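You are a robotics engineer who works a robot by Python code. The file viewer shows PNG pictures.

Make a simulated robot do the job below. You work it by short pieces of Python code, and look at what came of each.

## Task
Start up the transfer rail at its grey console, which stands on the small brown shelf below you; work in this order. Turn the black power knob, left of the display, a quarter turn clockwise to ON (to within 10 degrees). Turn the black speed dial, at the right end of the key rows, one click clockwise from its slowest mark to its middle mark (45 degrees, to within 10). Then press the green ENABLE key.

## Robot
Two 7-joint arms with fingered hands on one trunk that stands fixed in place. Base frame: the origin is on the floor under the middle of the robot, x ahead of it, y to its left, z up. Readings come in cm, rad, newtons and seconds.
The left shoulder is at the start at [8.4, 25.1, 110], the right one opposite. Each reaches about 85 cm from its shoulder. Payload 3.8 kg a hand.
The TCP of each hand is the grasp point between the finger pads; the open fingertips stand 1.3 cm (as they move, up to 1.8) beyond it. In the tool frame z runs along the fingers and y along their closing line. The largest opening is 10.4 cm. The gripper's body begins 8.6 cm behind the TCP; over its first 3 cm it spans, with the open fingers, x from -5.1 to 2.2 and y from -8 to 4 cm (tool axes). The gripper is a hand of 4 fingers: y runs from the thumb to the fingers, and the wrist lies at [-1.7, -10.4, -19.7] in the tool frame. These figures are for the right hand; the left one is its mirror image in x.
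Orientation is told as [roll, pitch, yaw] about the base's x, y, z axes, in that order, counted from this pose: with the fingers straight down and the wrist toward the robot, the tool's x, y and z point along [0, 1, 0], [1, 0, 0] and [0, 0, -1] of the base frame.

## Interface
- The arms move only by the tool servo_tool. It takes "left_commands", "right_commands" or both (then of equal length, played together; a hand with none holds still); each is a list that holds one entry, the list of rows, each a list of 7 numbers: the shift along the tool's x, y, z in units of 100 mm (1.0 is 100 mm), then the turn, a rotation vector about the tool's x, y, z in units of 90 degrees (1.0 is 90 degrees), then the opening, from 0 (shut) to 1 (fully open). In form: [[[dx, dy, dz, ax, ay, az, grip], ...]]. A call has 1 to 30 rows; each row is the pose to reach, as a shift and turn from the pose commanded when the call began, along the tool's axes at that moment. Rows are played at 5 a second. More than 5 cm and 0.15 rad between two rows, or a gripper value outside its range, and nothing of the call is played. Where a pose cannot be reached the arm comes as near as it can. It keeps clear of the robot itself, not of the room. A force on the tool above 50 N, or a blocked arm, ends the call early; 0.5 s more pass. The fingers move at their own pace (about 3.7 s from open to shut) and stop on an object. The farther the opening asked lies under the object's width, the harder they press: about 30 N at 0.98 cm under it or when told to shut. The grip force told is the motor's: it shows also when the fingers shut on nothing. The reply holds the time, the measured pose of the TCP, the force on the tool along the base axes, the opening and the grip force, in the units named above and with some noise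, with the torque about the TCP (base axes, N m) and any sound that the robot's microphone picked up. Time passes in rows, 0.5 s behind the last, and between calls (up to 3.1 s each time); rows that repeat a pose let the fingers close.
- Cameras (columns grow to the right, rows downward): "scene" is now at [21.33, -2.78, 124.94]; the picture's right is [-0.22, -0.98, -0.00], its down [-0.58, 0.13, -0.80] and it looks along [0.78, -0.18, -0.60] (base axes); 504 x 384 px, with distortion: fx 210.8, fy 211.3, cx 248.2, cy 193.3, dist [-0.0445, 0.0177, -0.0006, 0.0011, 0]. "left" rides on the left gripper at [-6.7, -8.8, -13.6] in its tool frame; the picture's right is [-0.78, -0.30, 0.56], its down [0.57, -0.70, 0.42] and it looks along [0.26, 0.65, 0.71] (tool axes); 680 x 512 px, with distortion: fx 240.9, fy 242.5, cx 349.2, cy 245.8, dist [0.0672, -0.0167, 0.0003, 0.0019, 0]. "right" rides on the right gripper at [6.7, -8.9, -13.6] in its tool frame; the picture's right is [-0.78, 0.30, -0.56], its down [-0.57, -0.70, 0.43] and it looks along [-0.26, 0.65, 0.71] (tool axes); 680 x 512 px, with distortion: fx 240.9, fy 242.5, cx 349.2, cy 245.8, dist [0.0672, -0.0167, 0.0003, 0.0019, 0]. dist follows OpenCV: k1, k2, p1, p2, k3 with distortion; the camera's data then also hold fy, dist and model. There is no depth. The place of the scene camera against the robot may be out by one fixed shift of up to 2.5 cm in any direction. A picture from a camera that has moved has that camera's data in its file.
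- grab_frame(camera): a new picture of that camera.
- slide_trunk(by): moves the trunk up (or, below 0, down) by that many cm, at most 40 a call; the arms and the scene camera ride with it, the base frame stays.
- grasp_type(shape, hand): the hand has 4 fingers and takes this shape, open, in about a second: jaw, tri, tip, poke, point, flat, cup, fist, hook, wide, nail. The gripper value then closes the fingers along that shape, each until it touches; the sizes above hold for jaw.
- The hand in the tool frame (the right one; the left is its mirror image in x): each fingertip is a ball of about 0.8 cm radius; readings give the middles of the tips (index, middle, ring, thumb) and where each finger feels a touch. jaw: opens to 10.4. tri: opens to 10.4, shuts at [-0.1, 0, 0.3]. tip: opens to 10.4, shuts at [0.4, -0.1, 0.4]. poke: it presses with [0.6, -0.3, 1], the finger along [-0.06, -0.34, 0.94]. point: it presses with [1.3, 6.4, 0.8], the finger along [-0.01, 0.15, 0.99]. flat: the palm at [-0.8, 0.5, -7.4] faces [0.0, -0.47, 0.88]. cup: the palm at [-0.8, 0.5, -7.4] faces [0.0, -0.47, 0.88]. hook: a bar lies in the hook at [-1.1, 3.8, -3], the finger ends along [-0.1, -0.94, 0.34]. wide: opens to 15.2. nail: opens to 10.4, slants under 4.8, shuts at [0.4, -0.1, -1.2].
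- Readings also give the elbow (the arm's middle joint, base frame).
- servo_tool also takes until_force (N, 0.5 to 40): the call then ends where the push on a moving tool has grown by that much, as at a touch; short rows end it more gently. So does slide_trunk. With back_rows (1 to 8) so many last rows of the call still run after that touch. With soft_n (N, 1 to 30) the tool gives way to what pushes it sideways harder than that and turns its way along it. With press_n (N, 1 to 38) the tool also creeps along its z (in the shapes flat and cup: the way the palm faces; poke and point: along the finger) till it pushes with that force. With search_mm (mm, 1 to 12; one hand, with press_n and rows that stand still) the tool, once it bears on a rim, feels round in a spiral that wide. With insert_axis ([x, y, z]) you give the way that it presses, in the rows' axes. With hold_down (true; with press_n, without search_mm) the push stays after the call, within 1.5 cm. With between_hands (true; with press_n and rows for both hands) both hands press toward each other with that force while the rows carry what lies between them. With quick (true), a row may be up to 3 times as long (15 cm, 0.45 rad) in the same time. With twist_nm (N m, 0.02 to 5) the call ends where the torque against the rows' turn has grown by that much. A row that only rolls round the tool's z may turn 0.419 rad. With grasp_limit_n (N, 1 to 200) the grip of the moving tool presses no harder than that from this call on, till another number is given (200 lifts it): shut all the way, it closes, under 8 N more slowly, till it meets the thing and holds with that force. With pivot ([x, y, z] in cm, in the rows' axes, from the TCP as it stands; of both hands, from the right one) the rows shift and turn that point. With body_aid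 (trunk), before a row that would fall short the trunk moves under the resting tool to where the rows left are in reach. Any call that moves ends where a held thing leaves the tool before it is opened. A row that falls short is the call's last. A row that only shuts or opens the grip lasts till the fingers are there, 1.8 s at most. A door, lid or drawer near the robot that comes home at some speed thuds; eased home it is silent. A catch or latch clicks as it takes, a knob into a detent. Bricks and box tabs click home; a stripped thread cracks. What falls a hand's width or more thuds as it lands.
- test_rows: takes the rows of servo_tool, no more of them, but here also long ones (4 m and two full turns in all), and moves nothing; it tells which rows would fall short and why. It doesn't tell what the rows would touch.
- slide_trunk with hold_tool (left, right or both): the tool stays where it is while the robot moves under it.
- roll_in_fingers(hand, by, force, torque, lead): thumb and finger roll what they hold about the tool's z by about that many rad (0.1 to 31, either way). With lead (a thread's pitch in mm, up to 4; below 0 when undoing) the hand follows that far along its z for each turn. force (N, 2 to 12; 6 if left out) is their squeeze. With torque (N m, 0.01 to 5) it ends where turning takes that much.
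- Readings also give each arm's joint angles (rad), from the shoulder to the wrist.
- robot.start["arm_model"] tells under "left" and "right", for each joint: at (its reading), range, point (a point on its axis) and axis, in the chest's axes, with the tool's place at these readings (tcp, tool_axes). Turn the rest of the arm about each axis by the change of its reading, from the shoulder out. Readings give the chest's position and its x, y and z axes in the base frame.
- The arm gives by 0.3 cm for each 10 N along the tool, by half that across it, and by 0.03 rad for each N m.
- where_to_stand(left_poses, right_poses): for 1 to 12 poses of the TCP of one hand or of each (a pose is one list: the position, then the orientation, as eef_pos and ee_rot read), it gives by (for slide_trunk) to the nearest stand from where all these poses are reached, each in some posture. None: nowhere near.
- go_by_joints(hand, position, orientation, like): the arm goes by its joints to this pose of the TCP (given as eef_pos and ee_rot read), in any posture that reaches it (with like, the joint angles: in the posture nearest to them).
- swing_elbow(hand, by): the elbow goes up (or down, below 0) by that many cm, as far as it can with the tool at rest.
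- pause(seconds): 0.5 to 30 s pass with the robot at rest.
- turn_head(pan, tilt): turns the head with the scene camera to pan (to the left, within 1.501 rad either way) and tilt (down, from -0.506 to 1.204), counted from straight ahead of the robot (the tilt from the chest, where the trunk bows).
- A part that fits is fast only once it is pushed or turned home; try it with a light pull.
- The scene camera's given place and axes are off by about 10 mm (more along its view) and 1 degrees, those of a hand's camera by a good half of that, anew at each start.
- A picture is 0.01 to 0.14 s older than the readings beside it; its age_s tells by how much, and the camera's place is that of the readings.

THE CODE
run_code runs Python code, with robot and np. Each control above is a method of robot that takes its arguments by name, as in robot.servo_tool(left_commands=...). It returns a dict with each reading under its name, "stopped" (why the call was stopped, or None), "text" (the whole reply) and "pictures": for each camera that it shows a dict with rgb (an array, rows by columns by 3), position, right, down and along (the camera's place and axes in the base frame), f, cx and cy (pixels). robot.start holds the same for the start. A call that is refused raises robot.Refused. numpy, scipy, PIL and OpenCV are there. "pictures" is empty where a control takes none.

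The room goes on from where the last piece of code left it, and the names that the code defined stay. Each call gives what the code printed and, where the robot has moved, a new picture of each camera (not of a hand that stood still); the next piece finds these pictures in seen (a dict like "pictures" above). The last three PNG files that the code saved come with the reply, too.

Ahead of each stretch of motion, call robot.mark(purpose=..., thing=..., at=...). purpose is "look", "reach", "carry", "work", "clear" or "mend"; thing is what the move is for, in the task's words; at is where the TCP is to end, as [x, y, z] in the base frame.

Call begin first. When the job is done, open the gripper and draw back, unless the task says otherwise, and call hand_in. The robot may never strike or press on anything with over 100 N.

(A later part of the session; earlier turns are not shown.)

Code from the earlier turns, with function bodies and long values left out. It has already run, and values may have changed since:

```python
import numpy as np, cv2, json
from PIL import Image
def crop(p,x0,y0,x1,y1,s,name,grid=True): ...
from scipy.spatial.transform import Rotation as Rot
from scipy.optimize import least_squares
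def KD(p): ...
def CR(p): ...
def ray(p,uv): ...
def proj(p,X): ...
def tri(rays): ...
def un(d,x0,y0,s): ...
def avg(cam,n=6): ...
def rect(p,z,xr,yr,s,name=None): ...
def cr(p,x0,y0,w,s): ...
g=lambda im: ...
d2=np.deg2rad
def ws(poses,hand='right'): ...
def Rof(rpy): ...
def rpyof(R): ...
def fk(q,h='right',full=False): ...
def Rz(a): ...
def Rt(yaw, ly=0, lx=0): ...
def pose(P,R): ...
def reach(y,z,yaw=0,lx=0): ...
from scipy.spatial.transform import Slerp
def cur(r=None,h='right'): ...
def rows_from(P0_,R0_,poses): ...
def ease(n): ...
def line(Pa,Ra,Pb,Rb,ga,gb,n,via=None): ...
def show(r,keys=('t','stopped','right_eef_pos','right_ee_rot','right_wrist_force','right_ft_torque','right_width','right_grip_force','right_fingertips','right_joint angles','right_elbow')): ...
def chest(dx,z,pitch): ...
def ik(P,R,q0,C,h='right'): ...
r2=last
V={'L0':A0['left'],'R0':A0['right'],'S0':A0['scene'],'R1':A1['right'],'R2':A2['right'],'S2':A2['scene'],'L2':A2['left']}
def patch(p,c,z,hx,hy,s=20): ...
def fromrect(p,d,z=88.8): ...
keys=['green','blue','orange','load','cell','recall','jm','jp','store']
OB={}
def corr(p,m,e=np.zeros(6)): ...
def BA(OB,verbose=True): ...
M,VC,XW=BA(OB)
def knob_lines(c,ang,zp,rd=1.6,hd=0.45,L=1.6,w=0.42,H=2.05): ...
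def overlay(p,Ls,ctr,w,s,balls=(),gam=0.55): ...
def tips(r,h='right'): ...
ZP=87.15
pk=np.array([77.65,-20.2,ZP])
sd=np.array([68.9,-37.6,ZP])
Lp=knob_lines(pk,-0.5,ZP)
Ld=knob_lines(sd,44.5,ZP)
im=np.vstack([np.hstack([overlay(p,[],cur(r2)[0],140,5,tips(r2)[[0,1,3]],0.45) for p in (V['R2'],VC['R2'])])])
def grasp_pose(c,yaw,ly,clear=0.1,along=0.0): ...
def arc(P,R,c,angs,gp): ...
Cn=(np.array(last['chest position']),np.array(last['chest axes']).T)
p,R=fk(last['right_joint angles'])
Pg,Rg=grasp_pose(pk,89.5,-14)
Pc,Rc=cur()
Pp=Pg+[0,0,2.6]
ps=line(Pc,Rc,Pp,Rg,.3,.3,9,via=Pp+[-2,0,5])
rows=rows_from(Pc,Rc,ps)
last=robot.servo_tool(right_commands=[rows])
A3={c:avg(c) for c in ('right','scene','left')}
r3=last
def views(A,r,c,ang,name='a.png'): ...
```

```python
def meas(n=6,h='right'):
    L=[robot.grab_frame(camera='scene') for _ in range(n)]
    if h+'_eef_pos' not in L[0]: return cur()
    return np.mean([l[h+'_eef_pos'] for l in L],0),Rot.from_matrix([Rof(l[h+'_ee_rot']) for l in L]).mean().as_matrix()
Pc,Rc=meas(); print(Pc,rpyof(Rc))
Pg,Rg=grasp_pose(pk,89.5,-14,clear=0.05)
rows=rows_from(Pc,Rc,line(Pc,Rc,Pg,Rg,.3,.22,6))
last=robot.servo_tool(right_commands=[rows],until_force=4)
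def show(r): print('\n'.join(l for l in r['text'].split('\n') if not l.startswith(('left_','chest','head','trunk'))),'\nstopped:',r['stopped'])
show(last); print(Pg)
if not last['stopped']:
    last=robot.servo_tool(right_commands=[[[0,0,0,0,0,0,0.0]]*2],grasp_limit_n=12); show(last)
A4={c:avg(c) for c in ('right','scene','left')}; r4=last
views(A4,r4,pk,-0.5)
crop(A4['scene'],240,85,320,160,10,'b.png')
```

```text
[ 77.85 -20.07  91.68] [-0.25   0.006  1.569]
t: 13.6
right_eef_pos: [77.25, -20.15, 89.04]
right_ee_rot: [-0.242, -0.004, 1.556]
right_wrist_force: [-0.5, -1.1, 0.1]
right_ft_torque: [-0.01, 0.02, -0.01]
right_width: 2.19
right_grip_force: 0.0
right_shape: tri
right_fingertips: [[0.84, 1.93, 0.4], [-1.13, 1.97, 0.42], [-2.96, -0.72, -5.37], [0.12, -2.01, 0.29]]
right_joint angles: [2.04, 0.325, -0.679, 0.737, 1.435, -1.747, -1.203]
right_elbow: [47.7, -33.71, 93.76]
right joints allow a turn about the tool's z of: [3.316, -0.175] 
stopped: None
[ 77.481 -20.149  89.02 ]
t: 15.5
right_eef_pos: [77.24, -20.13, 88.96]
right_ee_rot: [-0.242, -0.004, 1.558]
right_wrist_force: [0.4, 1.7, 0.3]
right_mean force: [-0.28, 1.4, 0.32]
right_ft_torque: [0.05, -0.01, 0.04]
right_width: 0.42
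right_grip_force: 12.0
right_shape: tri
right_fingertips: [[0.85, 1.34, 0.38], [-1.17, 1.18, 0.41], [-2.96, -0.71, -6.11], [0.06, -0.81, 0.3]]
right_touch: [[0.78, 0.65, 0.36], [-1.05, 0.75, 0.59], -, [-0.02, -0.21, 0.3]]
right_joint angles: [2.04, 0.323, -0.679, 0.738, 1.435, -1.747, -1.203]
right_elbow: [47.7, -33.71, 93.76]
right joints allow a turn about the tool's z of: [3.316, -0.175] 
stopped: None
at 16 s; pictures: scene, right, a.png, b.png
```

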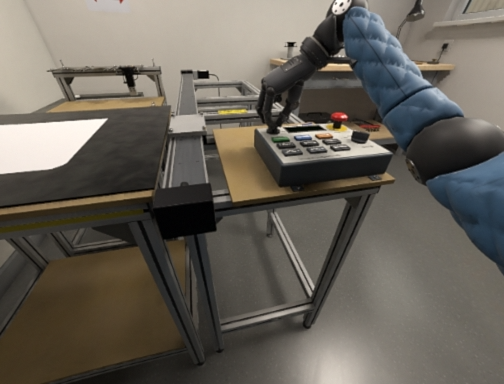

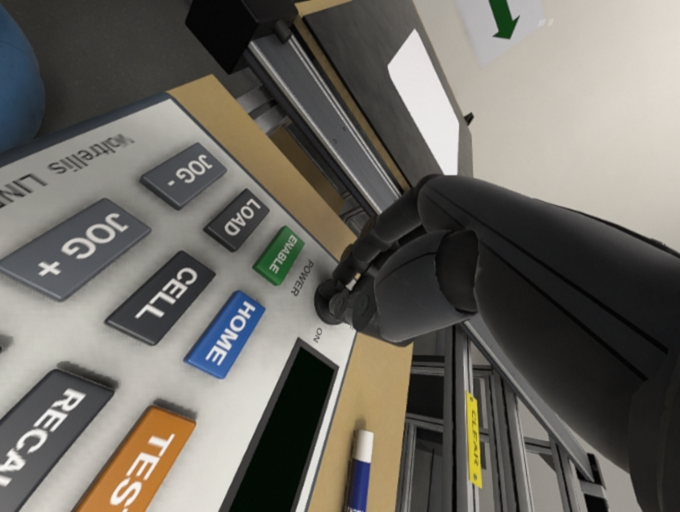

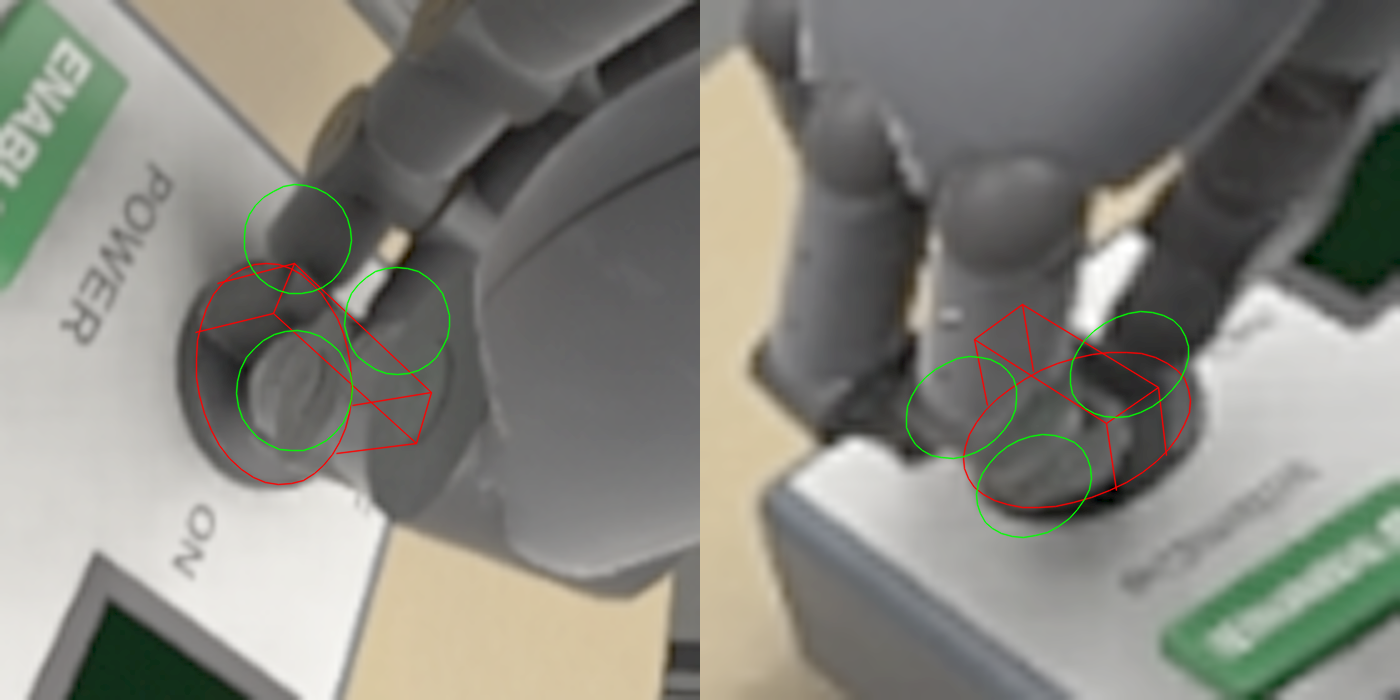

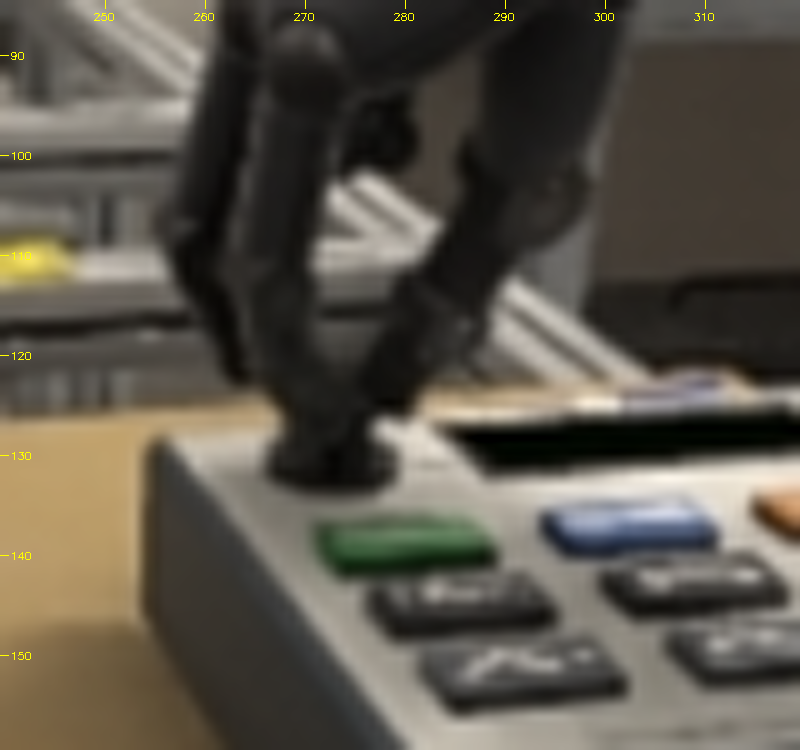

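```python
def track(v,ref='R2',names=keys+['POWER','ON','dFL','dBL'],refcam=None):
    out={}; pc=corr(V[v],M[v[0]]); H,W=pc['rgb'].shape[:2]
    for k in names:
        c=XW[k]; hx,hy=(0.75,1.6) if k in keys else ((0.5,1.6) if k=='POWER' else (0.7,0.7))
        if np.dot((c-pc['position'])/np.linalg.norm(c-pc['position']),pc['along'])<0.45: continue
        uv=proj(pc,[c+[a*hx,b*hy,0] for a in(-1,1) for b in (-1,1)])
        if uv.min()<2 or uv[:,0].max()>W-3 or uv[:,1].max()>H-3: continue
        G=lambda im:cv2.GaussianBlur(cv2.cvtColor(im,cv2.COLOR_RGB2GRAY).astype(np.float32),(0,0),2)
        t=G(patch(VC[ref],c,c[2],hx,hy,40)); s=G(patch(pc,c,c[2],hx+.6,hy+.6,40))
        m=cv2.matchTemplate(s,t,cv2.TM_CCOEFF_NORMED); _,mx,_,l=cv2.minMaxLoc(m)
        d=np.array([-(l[1]-24)/40,-(l[0]-24)/40,0])
        if mx>0.75: out[k]=proj(pc,c+d)[0]
        print(v,k,round(mx,2),d[:2],end=' | ')
    print(); return out
V['R3']=A3['right'];V['R4']=A4['right']
OB['R3']=track('R3');OB['R4']=track('R4')
import inspect
def BA(OB,extra=None,verbose=True):
    vs=list(OB); names=sorted({k for v in vs for k in OB[v] if sum(k in OB[w] for w in vs)>1})
    Xi=np.array([tri([ray(V[v],OB[v][k]) for v in vs if k in OB[v]])[0] for k in names])
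    ki=[names.index(k) for k in keys]
    def unpack(x): return {'L':x[:6],'R':x[6:12],'S':x[12:18]},x[18:18+6*len(vs)].reshape(-1,6),x[18+6*len(vs):].reshape(-1,3)
    def f(x):
        M,E,X=unpack(x); r=[M['L']/([.35]*3+[.007]*3),M['R']/([.35]*3+[.007]*3),M['S']/([1.5]*3+[.014]*3),(E/([.07]*3+[.0015]*3)).ravel()]
        for i,v in enumerate(vs):
            ks=[k for k in names if k in OB[v]]
            w=np.array([0.4 if k in keys else 0.6 for k in ks])[:,None]
            r.append(((proj(corr(V[v],M[v[0]],E[i]),X[[names.index(k) for k in ks]])-np.array([OB[v][k] for k in ks]))/w).ravel())
        r.append((X[ki,2]-X[ki,2].mean())/0.02)
        if extra: r.append(np.array(extra(dict(zip(names,X)))))
        return np.concatenate(r)
    s=least_squares(f,np.r_[np.zeros(18+6*len(vs)),Xi.ravel()],loss='soft_l1',x_scale='jac')
    M,E,X=unpack(s.x); sd=np.sqrt(np.diag(np.linalg.pinv(s.jac.T@s.jac))); Ms,_,Xs=unpack(sd)
    if verbose:
        print('cost',s.cost,np.abs(s.fun).max()); print(M['L'],M['R']); print(E)
        for k,x,e in zip(names,X,Xs):
            if k in ('POWER','ON','green','MID'): print(k,x,e)
    return M,{v:corr(V[v],M[v[0]],E[i]) for i,v in enumerate(vs)},dict(zip(names,X))
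res_a=BA(OB)
res_b=BA(OB,lambda X:[(X['POWER'][1]+19.93)/0.07,(X['POWER'][2]-86.75)/0.2])
```

```text
R3 green 0.95 [0.075 0.05 ] | R3 blue 0.96 [0.075 0.05 ] | R3 load 0.97 [0.075 0.05 ] | R3 cell 0.96 [0.075 0.075] | R3 jm 0.96 [0.075 0.075] | R3 POWER 0.85 [0.1  0.05] | R3 ON 0.94 [0.1   0.025] | R3 dFL 0.99 [0.05  0.075] | R3 dBL 0.99 [0.05 0.05] | 
R4 green 0.93 [0.025 0.075] | R4 blue 0.95 [0.025 0.075] | R4 load 0.95 [0.025 0.1  ] | R4 cell 0.94 [0.025 0.075] | R4 jm 0.97 [0.025 0.1  ] | R4 jp 0.94 [0.025 0.1  ] | R4 POWER 0.72 [0.05  0.075] | R4 ON 0.86 [0.025 0.05 ] | R4 dFL 0.99 [0.025 0.1  ] | R4 dBL 0.99 [0.025 0.075] | 
cost 12.941988533664183 1.2585004228393852
[-0.299 -0.038  0.287  0.001 -0.003 -0.   ] [ 0.433  0.132  0.123 -0.002  0.001 -0.005]
[[-0.033  0.007  0.004  0.     0.001  0.001]
 [ 0.047  0.042  0.005  0.    -0.001 -0.   ]
 [ 0.01   0.009 -0.001  0.    -0.     0.   ]
 [-0.004 -0.016 -0.006 -0.     0.    -0.001]
 [-0.032 -0.013  0.009 -0.     0.     0.   ]
 [ 0.015 -0.025 -0.011 -0.    -0.     0.   ]]
MID [ 71.879 -37.59   87.036] [0.205 0.164 0.362]
ON [ 77.768 -22.805  87.044] [0.172 0.168 0.343]
POWER [ 74.685 -20.127  87.075] [0.156 0.159 0.339]
green [ 72.392 -19.995  87.55 ] [0.143 0.147 0.322]
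cost 13.728411288996455 1.4091513902164259
[-0.253  0.051  0.493 -0.001 -0.003 -0.001] [ 0.352  0.144  0.402 -0.001 -0.    -0.006]
[[-0.031  0.015  0.002  0.     0.001  0.   ]
 [ 0.038  0.036  0.004  0.    -0.001 -0.   ]
 [ 0.008  0.011 -0.004  0.    -0.     0.   ]
 [-0.015 -0.005 -0.009  0.     0.001 -0.001]
 [-0.022 -0.005  0.011  0.     0.     0.   ]
 [ 0.024 -0.022 -0.01  -0.    -0.     0.   ]]
MID [ 71.986 -37.445  86.78 ] [0.189 0.111 0.249]
ON [ 77.835 -22.641  86.795] [0.166 0.092 0.223]
POWER [ 74.756 -19.959  86.804] [0.147 0.071 0.185]
green [ 72.451 -19.846  87.31 ] [0.138 0.078 0.199]
at 16 s; pictures: none, as the robot has not moved
```

```python
M,VC,XW=res_b
ZP=86.82
pk=np.array([77.76,-19.97,ZP])
Pc,Rc=cur()
angs=list(-91*ease(16))+[-91]
ps=arc(Pc,Rc,pk,angs,0.0)
rows=rows_from(Pc,Rc,ps); print(robot.test_rows(right_commands=[rows])['text'])
robot.mark(purpose="work",thing="black power knob",at=[float(v) for v in ps[-1][0]])
last=robot.servo_tool(right_commands=[rows],twist_nm=0.5,until_force=18); show(last); print(ps[-1][0],rpyof(ps[-1][1]))
A5={c:avg(c) for c in ('right','scene','left')}; r5=last
views(A5,r5,pk,-90.5)
crop(A5['scene'],240,85,320,160,10,'b.png')
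```

```text
every row is in reach
right fingertips at the last pose, as now bent (base frame): [[79.0, -18.8, 88.4], [78.9, -20.7, 88.9], [76.9, -20.9, 95.6], [76.9, -19.5, 88.7]]
t: 19.1
right_eef_pos: [77.74, -19.22, 89.08]
right_ee_rot: [-0.244, -0.014, -0.025]
right_wrist_force: [6.0, 5.2, 0.4]
right_ft_torque: [-0.03, -0.05, 0.1]
right_width: 0.51
right_grip_force: 11.5
right_shape: tri
right_fingertips: [[0.85, 1.34, 0.38], [-1.17, 1.18, 0.41], [-3.08, -0.41, -6.32], [0.03, -0.81, 0.14]]
right_touch: [[0.8, 0.69, 0.45], [-1.1, 0.79, 0.64], -, [0.12, -0.16, 0.25]]
right_joint angles: [2.021, 0.323, -0.948, 1.246, 0.707, -1.819, 0.529]
right_elbow: [48.22, -33.23, 92.38]
right joints allow a turn about the tool's z of: [1.222, -1.222]
heard: click 
stopped: None
[ 77.609 -19.447  88.96 ] [-0.242 -0.004 -0.03 ]
at 19 s; pictures: scene, right, a.png, b.png
```

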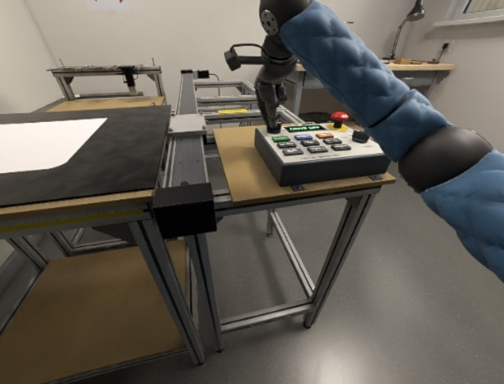

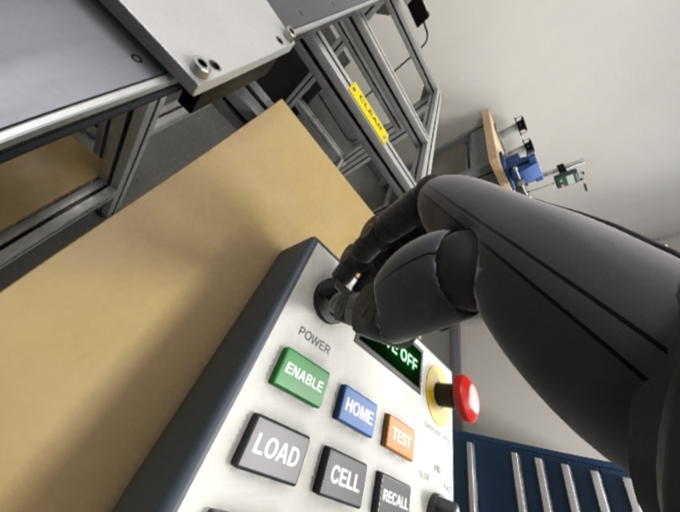

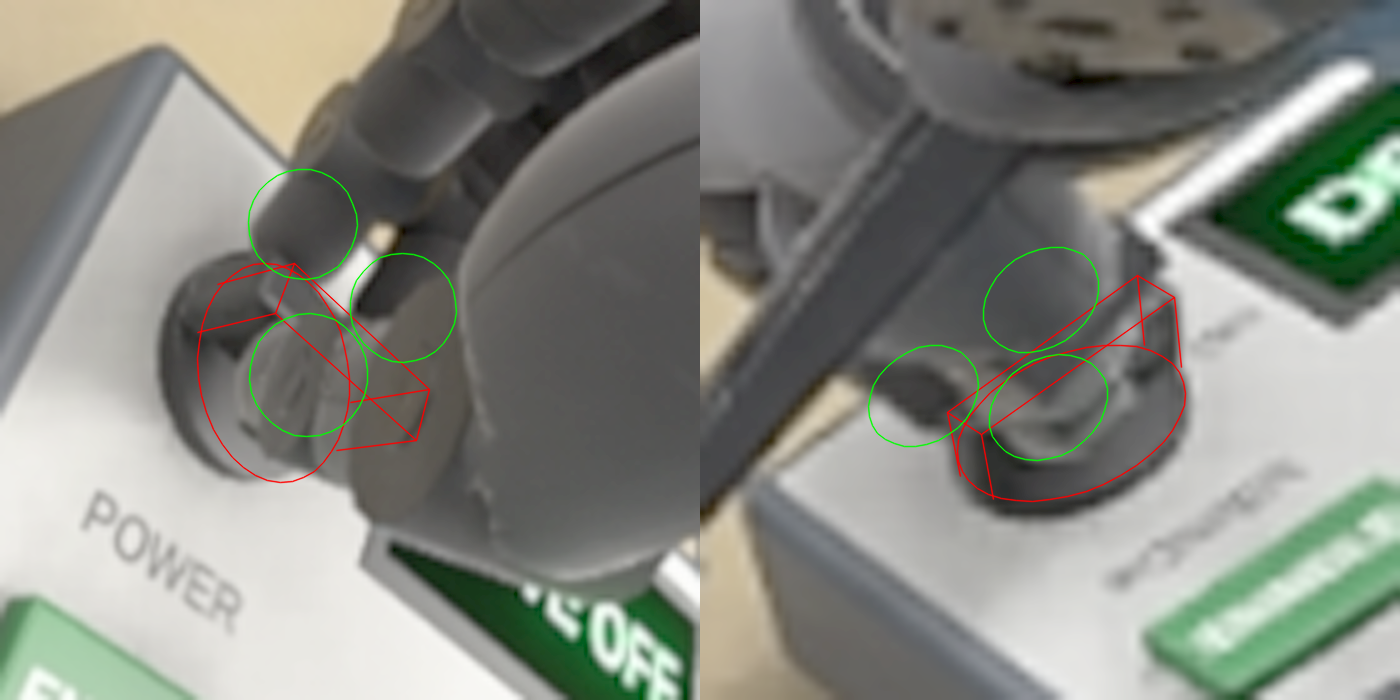

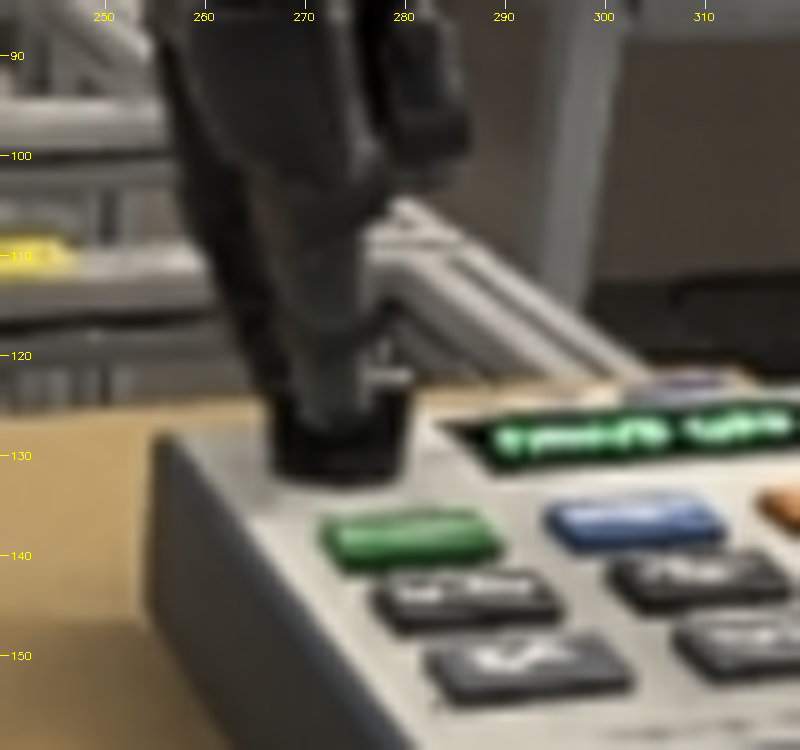

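```python
sd=np.array([68.82,-37.42,ZP]); Ld=knob_lines(sd,44.5,ZP,rd=1.65,L=1.68)
V['R5']=A5['right']
Image.fromarray(np.hstack([overlay(VC['R1'],Ld,sd+[0,0,1],100,6),overlay(VC['R0'],Ld,sd+[0,0,1],50,12),overlay(VC['L0'],Ld,sd+[0,0,1],50,12)])).save('a.png')
Pc,Rc=cur()
Cn=(np.array(last['chest position']),np.array(last['chest axes']).T)
def cubic(Pa,Ra,P1,P2,Pb,Rb,ga,gb,n,r0=0.0):
    sl=Slerp([0,1],Rot.from_matrix([Ra,Rb])); out=[]
    for s in ease(n):
        s=min(s,1.0); P=(1-s)**3*Pa+3*s*(1-s)**2*P1+3*s*s*(1-s)*P2+s**3*Pb
        out.append((P,sl(float(np.clip((s-r0)/(1-r0),0,1))).as_matrix(),ga+(gb-ga)*s))
    return out
for ly in (0,5,10):
    Pg2,Rg2=grasp_pose(sd,-45.5,ly,clear=0.15); Pp2=Pg2+[0,0,2.8]
    ps=[(Pc,Rc,.28)]+cubic(Pc,Rc,Pc+[0,0,8],Pp2+[0,1,3],Pp2,Rg2,.28,.28,13,r0=0.1)
    full=ps+[(Pg2,Rg2,.28)]+arc(Pg2,Rg2,sd,np.linspace(-8,-56,7),.28)
    print(ly,Pg2,robot.test_rows(right_commands=[rows_from(Pc,Rc,full)])['text'])
    q=np.array(last['right_joint angles'])
    for i,(P,R,_) in enumerate(full):
        q,e=ik(P,R,q,Cn)
        if i in (14,21): print('   ',i,q,round(e,2),Cn[1]@fk(q,full=True)[2][3]+Cn[0])
```

```text
0 [ 68.917 -37.394  88.62 ] every row is in reach
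right fingertips at the last pose, as now bent (base frame): [[69.2, -39.1, 88.2], [67.4, -38.6, 88.2], [65.9, -36.7, 95.0], [68.9, -36.9, 88.4]]
    14 [ 2.111  0.855 -1.153  1.598  0.966 -1.974  1.259] 0.0 [ 40.065 -47.422  93.601]
    21 [ 2.603  0.518 -2.111  1.137  1.592 -2.007  2.125] 0.0 [ 41.972 -38.612 105.193]
5 [ 68.895 -37.416  88.714] every row is in reach
right fingertips at the last pose, as now bent (base frame): [[69.2, -39.1, 88.3], [67.4, -38.6, 88.2], [65.4, -36.5, 94.8], [68.9, -36.9, 88.5]]
    14 [ 2.008  0.874 -1.     1.647  0.924 -1.971  1.271] 0.0 [ 39.759 -47.993  91.622]
    21 [ 2.594  0.58  -2.031  1.248  1.514 -2.007  2.223] 0.0 [ 41.29  -40.315 104.665]
10 [ 68.873 -37.438  88.805] every row is in reach
right fingertips at the last pose, as now bent (base frame): [[69.2, -39.1, 88.5], [67.4, -38.6, 88.2], [64.8, -36.4, 94.6], [68.9, -36.9, 88.6]]
    14 [ 1.896  0.879 -0.837  1.694  0.878 -1.968  1.277] 0.0 [ 39.534 -48.303  89.489]
    21 [ 2.581  0.635 -1.964  1.351  1.441 -2.007  2.313] 0.0 [ 40.695 -41.788 104.013]
at 19 s; pictures: scene, a.png
```

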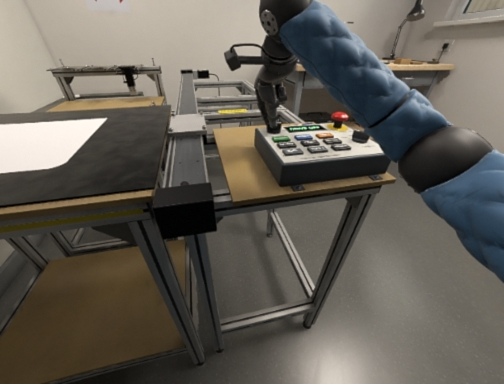

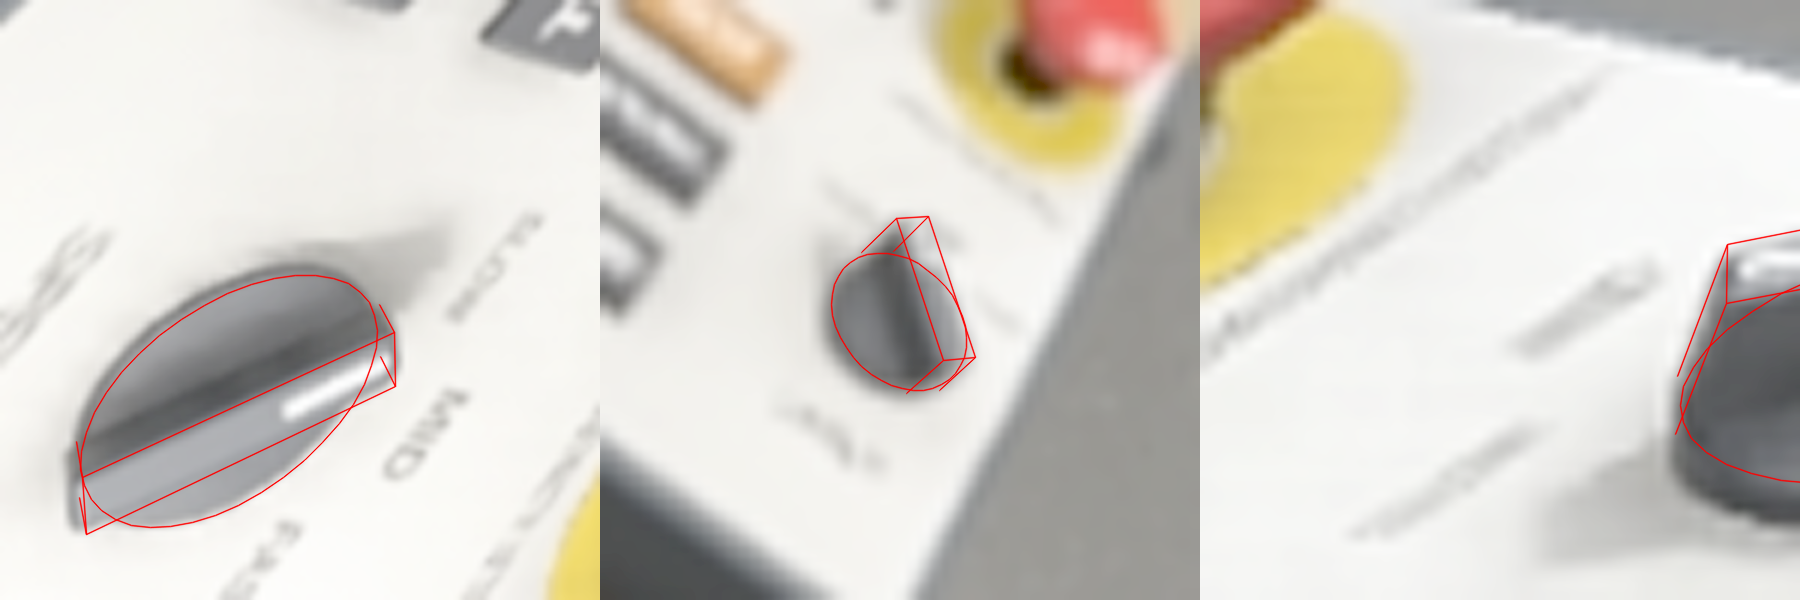

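```python
sd=np.array([68.78,-37.42,ZP])
Pc,Rc=cur()
Pg2,Rg2=grasp_pose(sd,-45.5,5,clear=0.1); Pp2=Pg2+[0,0,2.8]
robot.mark(purpose="clear",thing="black power knob",at=[float(v) for v in Pc])
last=robot.servo_tool(right_commands=[[[0,0,0,0,0,0,0.28]]]); show(last)
if last['right_width']>2 and not last['stopped']:
    Pc,Rc=cur()
    ps=cubic(Pc,Rc,Pc+[0,0,8],Pp2+[0,1,3],Pp2,Rg2,.28,.28,14,r0=0.1)
    robot.mark(purpose="reach",thing="black speed dial",at=[float(v) for v in Pg2])
    last=robot.servo_tool(right_commands=[rows_from(Pc,Rc,ps)]); show(last); print(Pp2,rpyof(Rg2))
A6={c:avg(c) for c in ('right','scene','left')}; r6=last
views(A6,r6,sd,44.5)
views(A6,r6,pk,-90.5,'b.png')
crop(A6['scene'],320,90,400,165,10,'c.png')
```

```text
t: 22.0
right_eef_pos: [77.8, -19.2, 88.84]
right_ee_rot: [-0.242, -0.014, -0.024]
right_wrist_force: [0.5, -0.6, -0.4]
right_mean force: [0.2, 0.15, 0.41]
right_ft_torque: [-0.02, -0.01, -0.02]
right_width: 2.79
right_grip_force: 0.0
right_shape: tri
right_fingertips: [[0.89, 2.18, 0.38], [-1.06, 2.19, 0.41], [-3.01, -0.67, -5.39], [-0.02, -2.26, 0.28]]
right_joint angles: [2.019, 0.316, -0.948, 1.236, 0.705, -1.81, 0.524]
right_elbow: [48.07, -32.86, 92.19]
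right joints allow a turn about the tool's z of: [1.222, -1.222] 
stopped: None
t: 25.8
right_eef_pos: [68.65, -37.5, 91.78]
right_ee_rot: [0.082, 0.009, -0.799]
right_wrist_force: [0.3, -0.7, 0.0]
right_ft_torque: [0.03, 0.01, -0.01]
right_width: 2.81
right_grip_force: 0.0
right_shape: tri
right_fingertips: [[0.89, 2.18, 0.38], [-1.06, 2.19, 0.41], [-3.01, -0.67, -5.39], [-0.02, -2.26, 0.28]]
right_joint angles: [2.297, 0.897, -1.311, 1.592, 1.115, -1.897, 1.323]
right_elbow: [38.17, -48.45, 97.12]
right joints allow a turn about the tool's z of: [1.222, -2.443] 
stopped: None
[ 68.855 -37.416  91.464] [ 0.087  0.    -0.794]
at 26 s; pictures: scene, right, a.png, b.png, c.png
```

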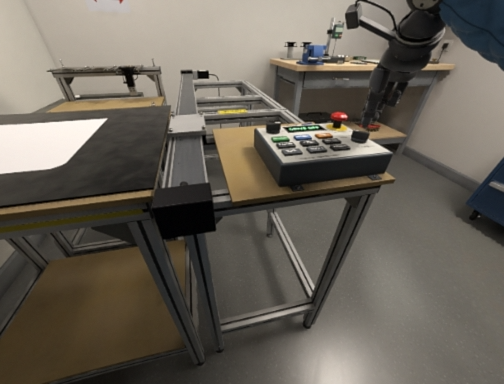

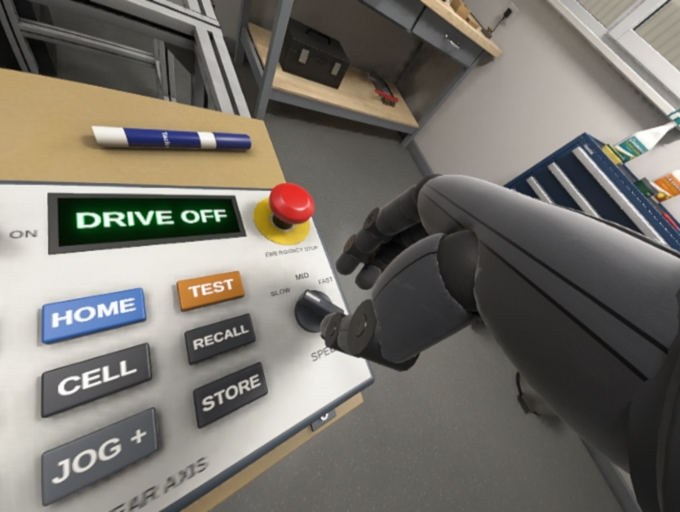

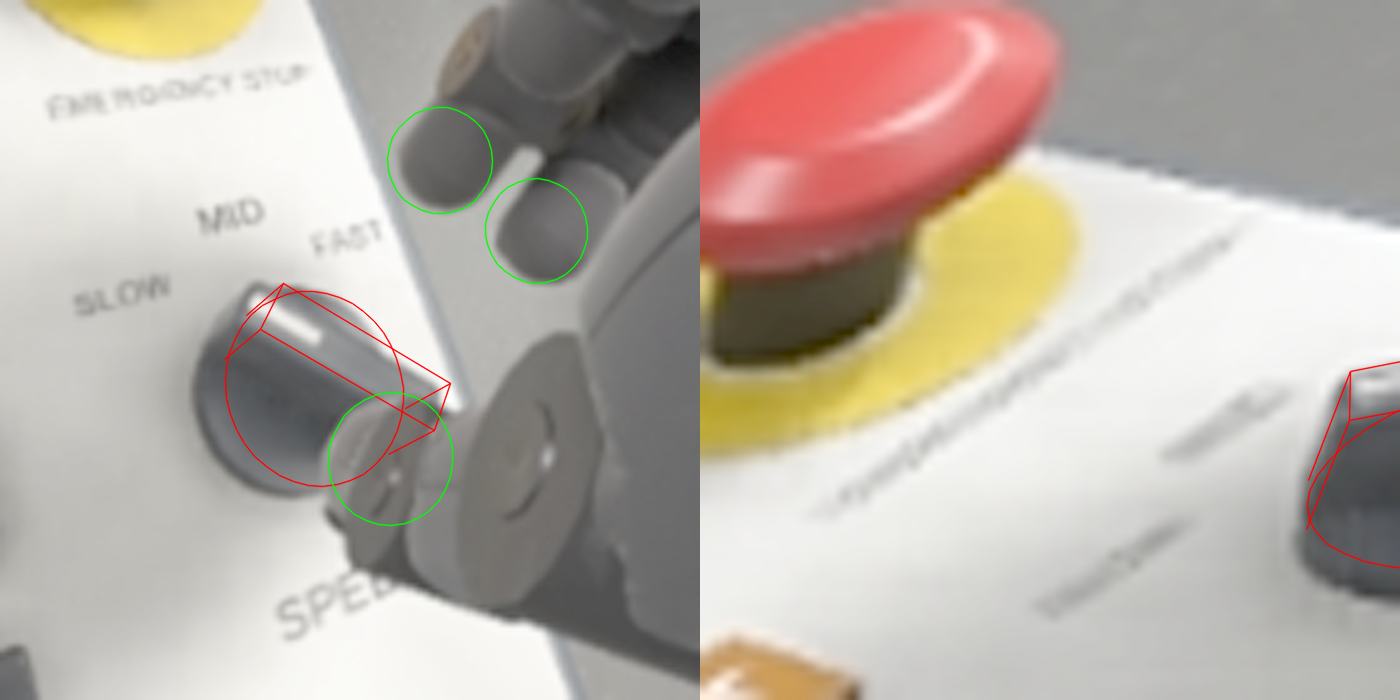

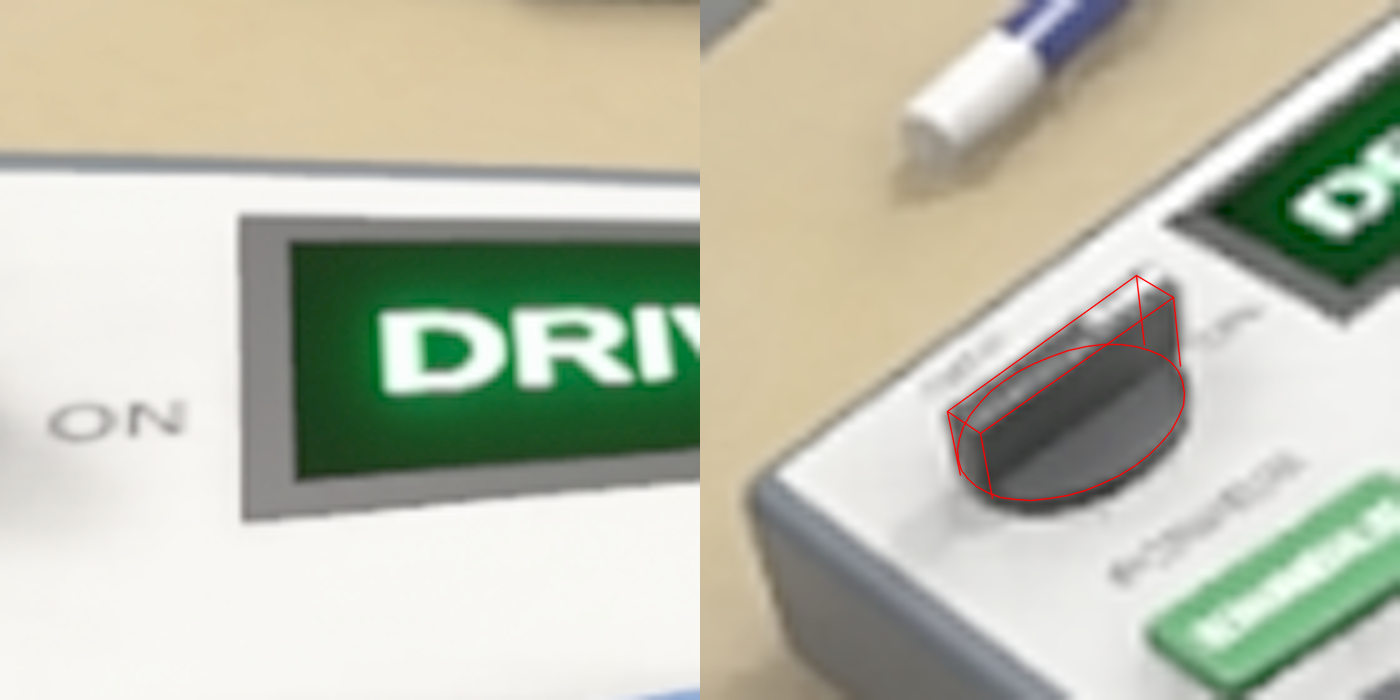

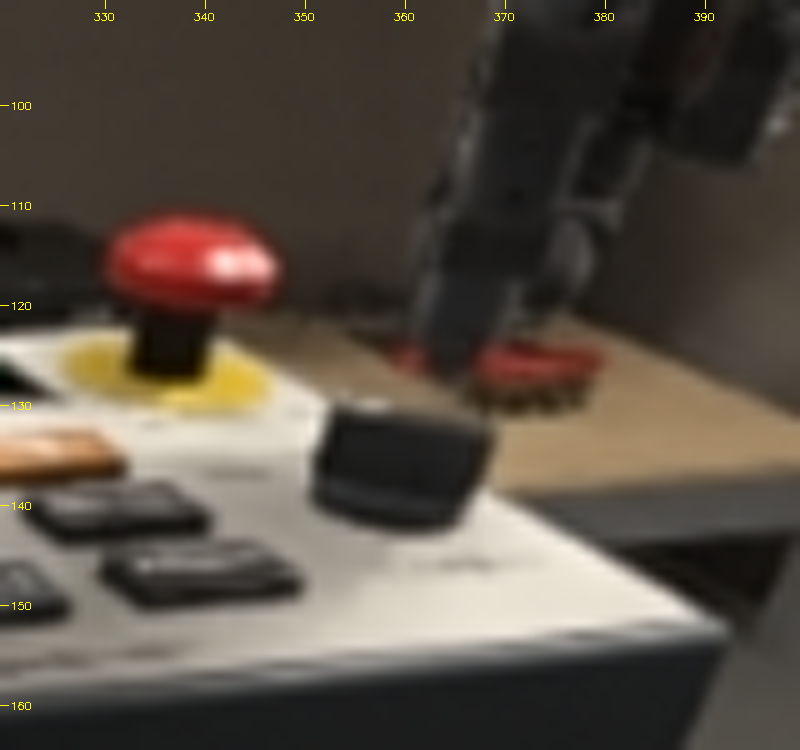

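```python
V['R6']=A6['right']
OB['R5']=track('R5',names=keys+['POWER'])
OB['R6']=track('R6',names=keys+['ON','dFL','dBL'])
OB['R6'].update(track('R6',ref='R1',names=['MID','dFR','dBR']))
res_c=BA(OB)
res_d=BA(OB,lambda X:[(X['POWER'][1]+19.93)/0.1,(X['POWER'][2]-86.75)/0.25])
```

```text
R5 green 0.94 [-0.125  0.25 ] | R5 blue 0.97 [-0.125  0.275] | R5 orange 0.95 [-0.125  0.3  ] | R5 load 0.95 [-0.125  0.275] | R5 cell 0.98 [-0.125  0.3  ] | R5 POWER 0.92 [-0.1  0.3] | 
R6 blue 0.96 [0.125 0.35 ] | R6 orange 0.95 [0.15  0.325] | R6 cell 0.96 [0.1  0.35] | R6 recall 0.97 [0.1   0.325] | R6 jp 0.96 [0.075 0.375] | R6 store 0.97 [0.075 0.35 ] | R6 ON 0.87 [0.15 0.35] | R6 dFL 1.0 [0.15  0.375] | R6 dBL 0.99 [0.175 0.375] | 
R6 MID 0.9 [0.1   0.275] | R6 dFR 1.0 [0.15 0.3 ] | R6 dBR 1.0 [0.15  0.325] | 
cost 17.482628590971892 1.6374507660543074
[-0.334  0.059  0.387 -0.003 -0.005 -0.006] [ 0.573  0.058  0.438  0.002 -0.002 -0.01 ]
[[-0.031  0.024  0.     0.001  0.001  0.   ]
 [ 0.04   0.013  0.003  0.    -0.001 -0.   ]
 [ 0.008  0.012 -0.003  0.    -0.     0.   ]
 [-0.019  0.019 -0.007  0.001  0.001 -0.   ]
 [-0.027 -0.007  0.027  0.     0.     0.   ]
 [ 0.015 -0.025  0.006 -0.    -0.    -0.   ]
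 [ 0.002 -0.019  0.016 -0.     0.     0.   ]
 [ 0.013 -0.016 -0.05  -0.     0.     0.   ]]
MID [ 72.125 -37.309  86.957] [0.096 0.083 0.332]
ON [ 77.905 -22.481  86.959] [0.088 0.061 0.312]
POWER [ 74.836 -19.798  86.943] [0.067 0.055 0.294]
green [ 72.503 -19.709  87.481] [0.059 0.048 0.292]
cost 18.210701304901413 1.4638298148552198
[-0.291  0.066  0.466 -0.003 -0.005 -0.005] [ 0.512  0.091  0.507  0.001 -0.002 -0.01 ]
[[-0.035  0.02  -0.003  0.001  0.001  0.   ]
 [ 0.033  0.009  0.001 -0.    -0.001 -0.   ]
 [ 0.008  0.012 -0.004  0.    -0.     0.   ]
 [-0.014  0.019 -0.006  0.     0.001 -0.   ]
 [-0.029 -0.015  0.026  0.     0.     0.   ]
 [ 0.013 -0.034  0.006 -0.    -0.    -0.   ]
 [ 0.013 -0.02   0.017 -0.    -0.     0.   ]
 [ 0.008 -0.032 -0.052 -0.     0.     0.   ]]
MID [ 72.129 -37.315  86.861] [0.092 0.082 0.254]
ON [ 77.915 -22.493  86.865] [0.084 0.06  0.23 ]
POWER [ 74.849 -19.816  86.846] [0.061 0.053 0.203]
green [ 72.516 -19.719  87.389] [0.053 0.047 0.206]
at 26 s; pictures: none, as the robot has not moved
```

```python
M,VC,XW=res_d; ZP=86.87
sd=np.array([68.92,-37.28,ZP]); pk=np.array([77.87,-19.83,ZP])
Pc,Rc=cur()
Pg2,Rg2=grasp_pose(sd,-45.5,5,clear=0.05)
last=robot.servo_tool(right_commands=[rows_from(Pc,Rc,line(Pc,Rc,Pg2,Rg2,.28,.22,6))],until_force=4); show(last); print(Pg2)
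if not last['stopped']:
    last=robot.servo_tool(right_commands=[[[0,0,0,0,0,0,0.0]]*2],grasp_limit_n=12); show(last)
A7={c:avg(c) for c in ('right','scene','left')}; r7=last
views(A7,r7,sd,44.5)
crop(A7['scene'],320,90,400,165,10,'c.png')
```

```text
t: 28.2
right_eef_pos: [69.01, -37.39, 88.75]
right_ee_rot: [0.09, 0.0, -0.799]
right_wrist_force: [0.0, 0.6, 0.9]
right_ft_torque: [0.04, 0.03, 0.03]
right_width: 2.47
right_grip_force: 0.0
right_shape: tri
right_fingertips: [[0.88, 1.9, 0.4], [-1.07, 1.94, 0.37], [-3.01, -0.67, -5.39], [-0.02, -1.98, 0.17]]
right_joint angles: [2.231, 0.927, -1.314, 1.653, 1.087, -1.852, 1.37]
right_elbow: [37.61, -49.17, 95.55]
right joints allow a turn about the tool's z of: [1.396, -2.443] 
stopped: None
[ 68.995 -37.276  88.664]
t: 30.1
right_eef_pos: [69.06, -37.43, 88.71]
right_ee_rot: [0.09, -0.002, -0.799]
right_wrist_force: [1.2, -2.3, -0.7]
right_mean force: [1.02, -0.98, 0.11]
right_ft_torque: [-0.03, -0.04, 0.03]
right_width: 0.69
right_grip_force: 12.1
right_shape: tri
right_fingertips: [[0.7, 0.86, 0.4], [-1.13, 0.93, 0.36], [-2.93, -0.68, -6.13], [-0.01, -1.15, 0.16]]
right_touch: [[0.72, 0.3, 0.4], [-1.09, 0.32, 0.37], -, [0.1, -0.58, 0.18]]
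right_joint angles: [2.231, 0.927, -1.316, 1.653, 1.087, -1.852, 1.37]
right_elbow: [37.61, -49.17, 95.55]
right joints allow a turn about the tool's z of: [1.396, -2.443] 
stopped: None
at 30 s; pictures: scene, right, a.png, c.png
```

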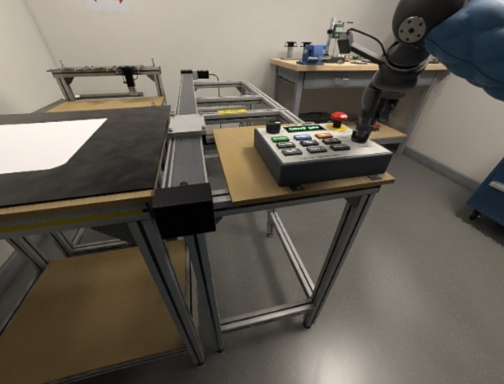

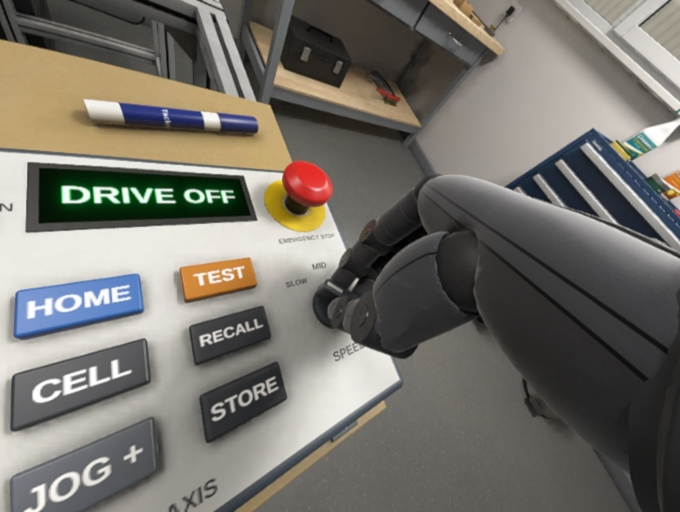

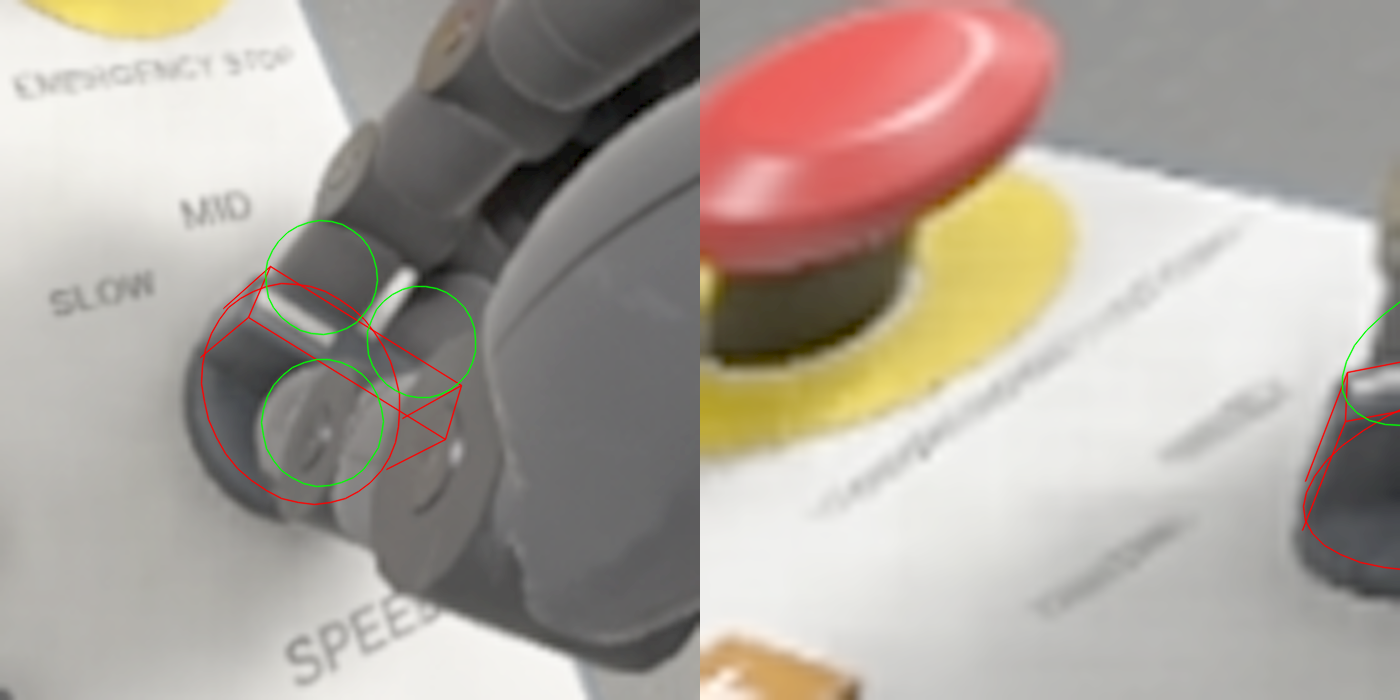

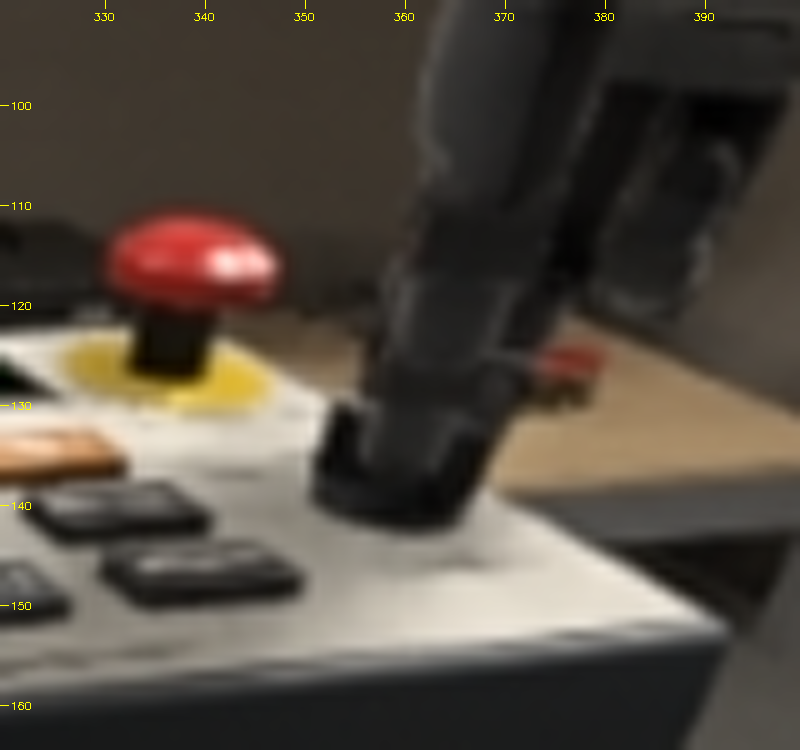

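```python
sd=np.array([68.93,-37.30,ZP])
Pc,Rc=cur()
ps=arc(Pc,Rc,sd,list(-46*ease(11))+[-46],0.0)
rows=rows_from(Pc,Rc,ps); tr=robot.test_rows(right_commands=[rows])['text']; print(tr)
if tr.startswith('every row'):
    robot.mark(purpose="work",thing="black speed dial",at=[float(v) for v in ps[-1][0]])
    last=robot.servo_tool(right_commands=[rows],twist_nm=0.5,until_force=18); show(last); print(ps[-1][0],rpyof(ps[-1][1]))
A8={c:avg(c) for c in ('right','scene','left')}; r8=last
views(A8,r8,sd,-0.5)
crop(A8['scene'],320,90,400,165,10,'c.png')
```

```text
every row is in reach
right fingertips at the last pose, as now bent (base frame): [[69.6, -38.3, 88.2], [67.8, -38.3, 88.1], [65.4, -36.6, 94.4], [68.9, -36.2, 88.4]]
t: 32.6
right_eef_pos: [68.93, -37.41, 88.53]
right_ee_rot: [0.091, -0.003, -1.597]
right_wrist_force: [2.2, -0.8, 0.2]
right_ft_torque: [-0.01, 0.0, 0.06]
right_width: 0.67
right_grip_force: 12.6
right_shape: tri
right_fingertips: [[0.7, 0.86, 0.4], [-1.13, 0.8, 0.29], [-3.1, -0.55, -6.36], [-0.01, -1.15, 0.16]]
right_touch: [[0.69, 0.24, 0.39], [-1.13, 0.36, 0.32], -, [0.01, -0.62, 0.11]]
right_joint angles: [2.58, 0.66, -1.93, 1.374, 1.412, -1.993, 2.117]
right_elbow: [40.26, -42.71, 103.66]
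right joints allow a turn about the tool's z of: [0.698, -3.491]
heard: click 
stopped: None
[ 68.927 -37.484  88.71 ] [ 0.09  -0.002 -1.602]
at 33 s; pictures: scene, right, a.png, c.png
```

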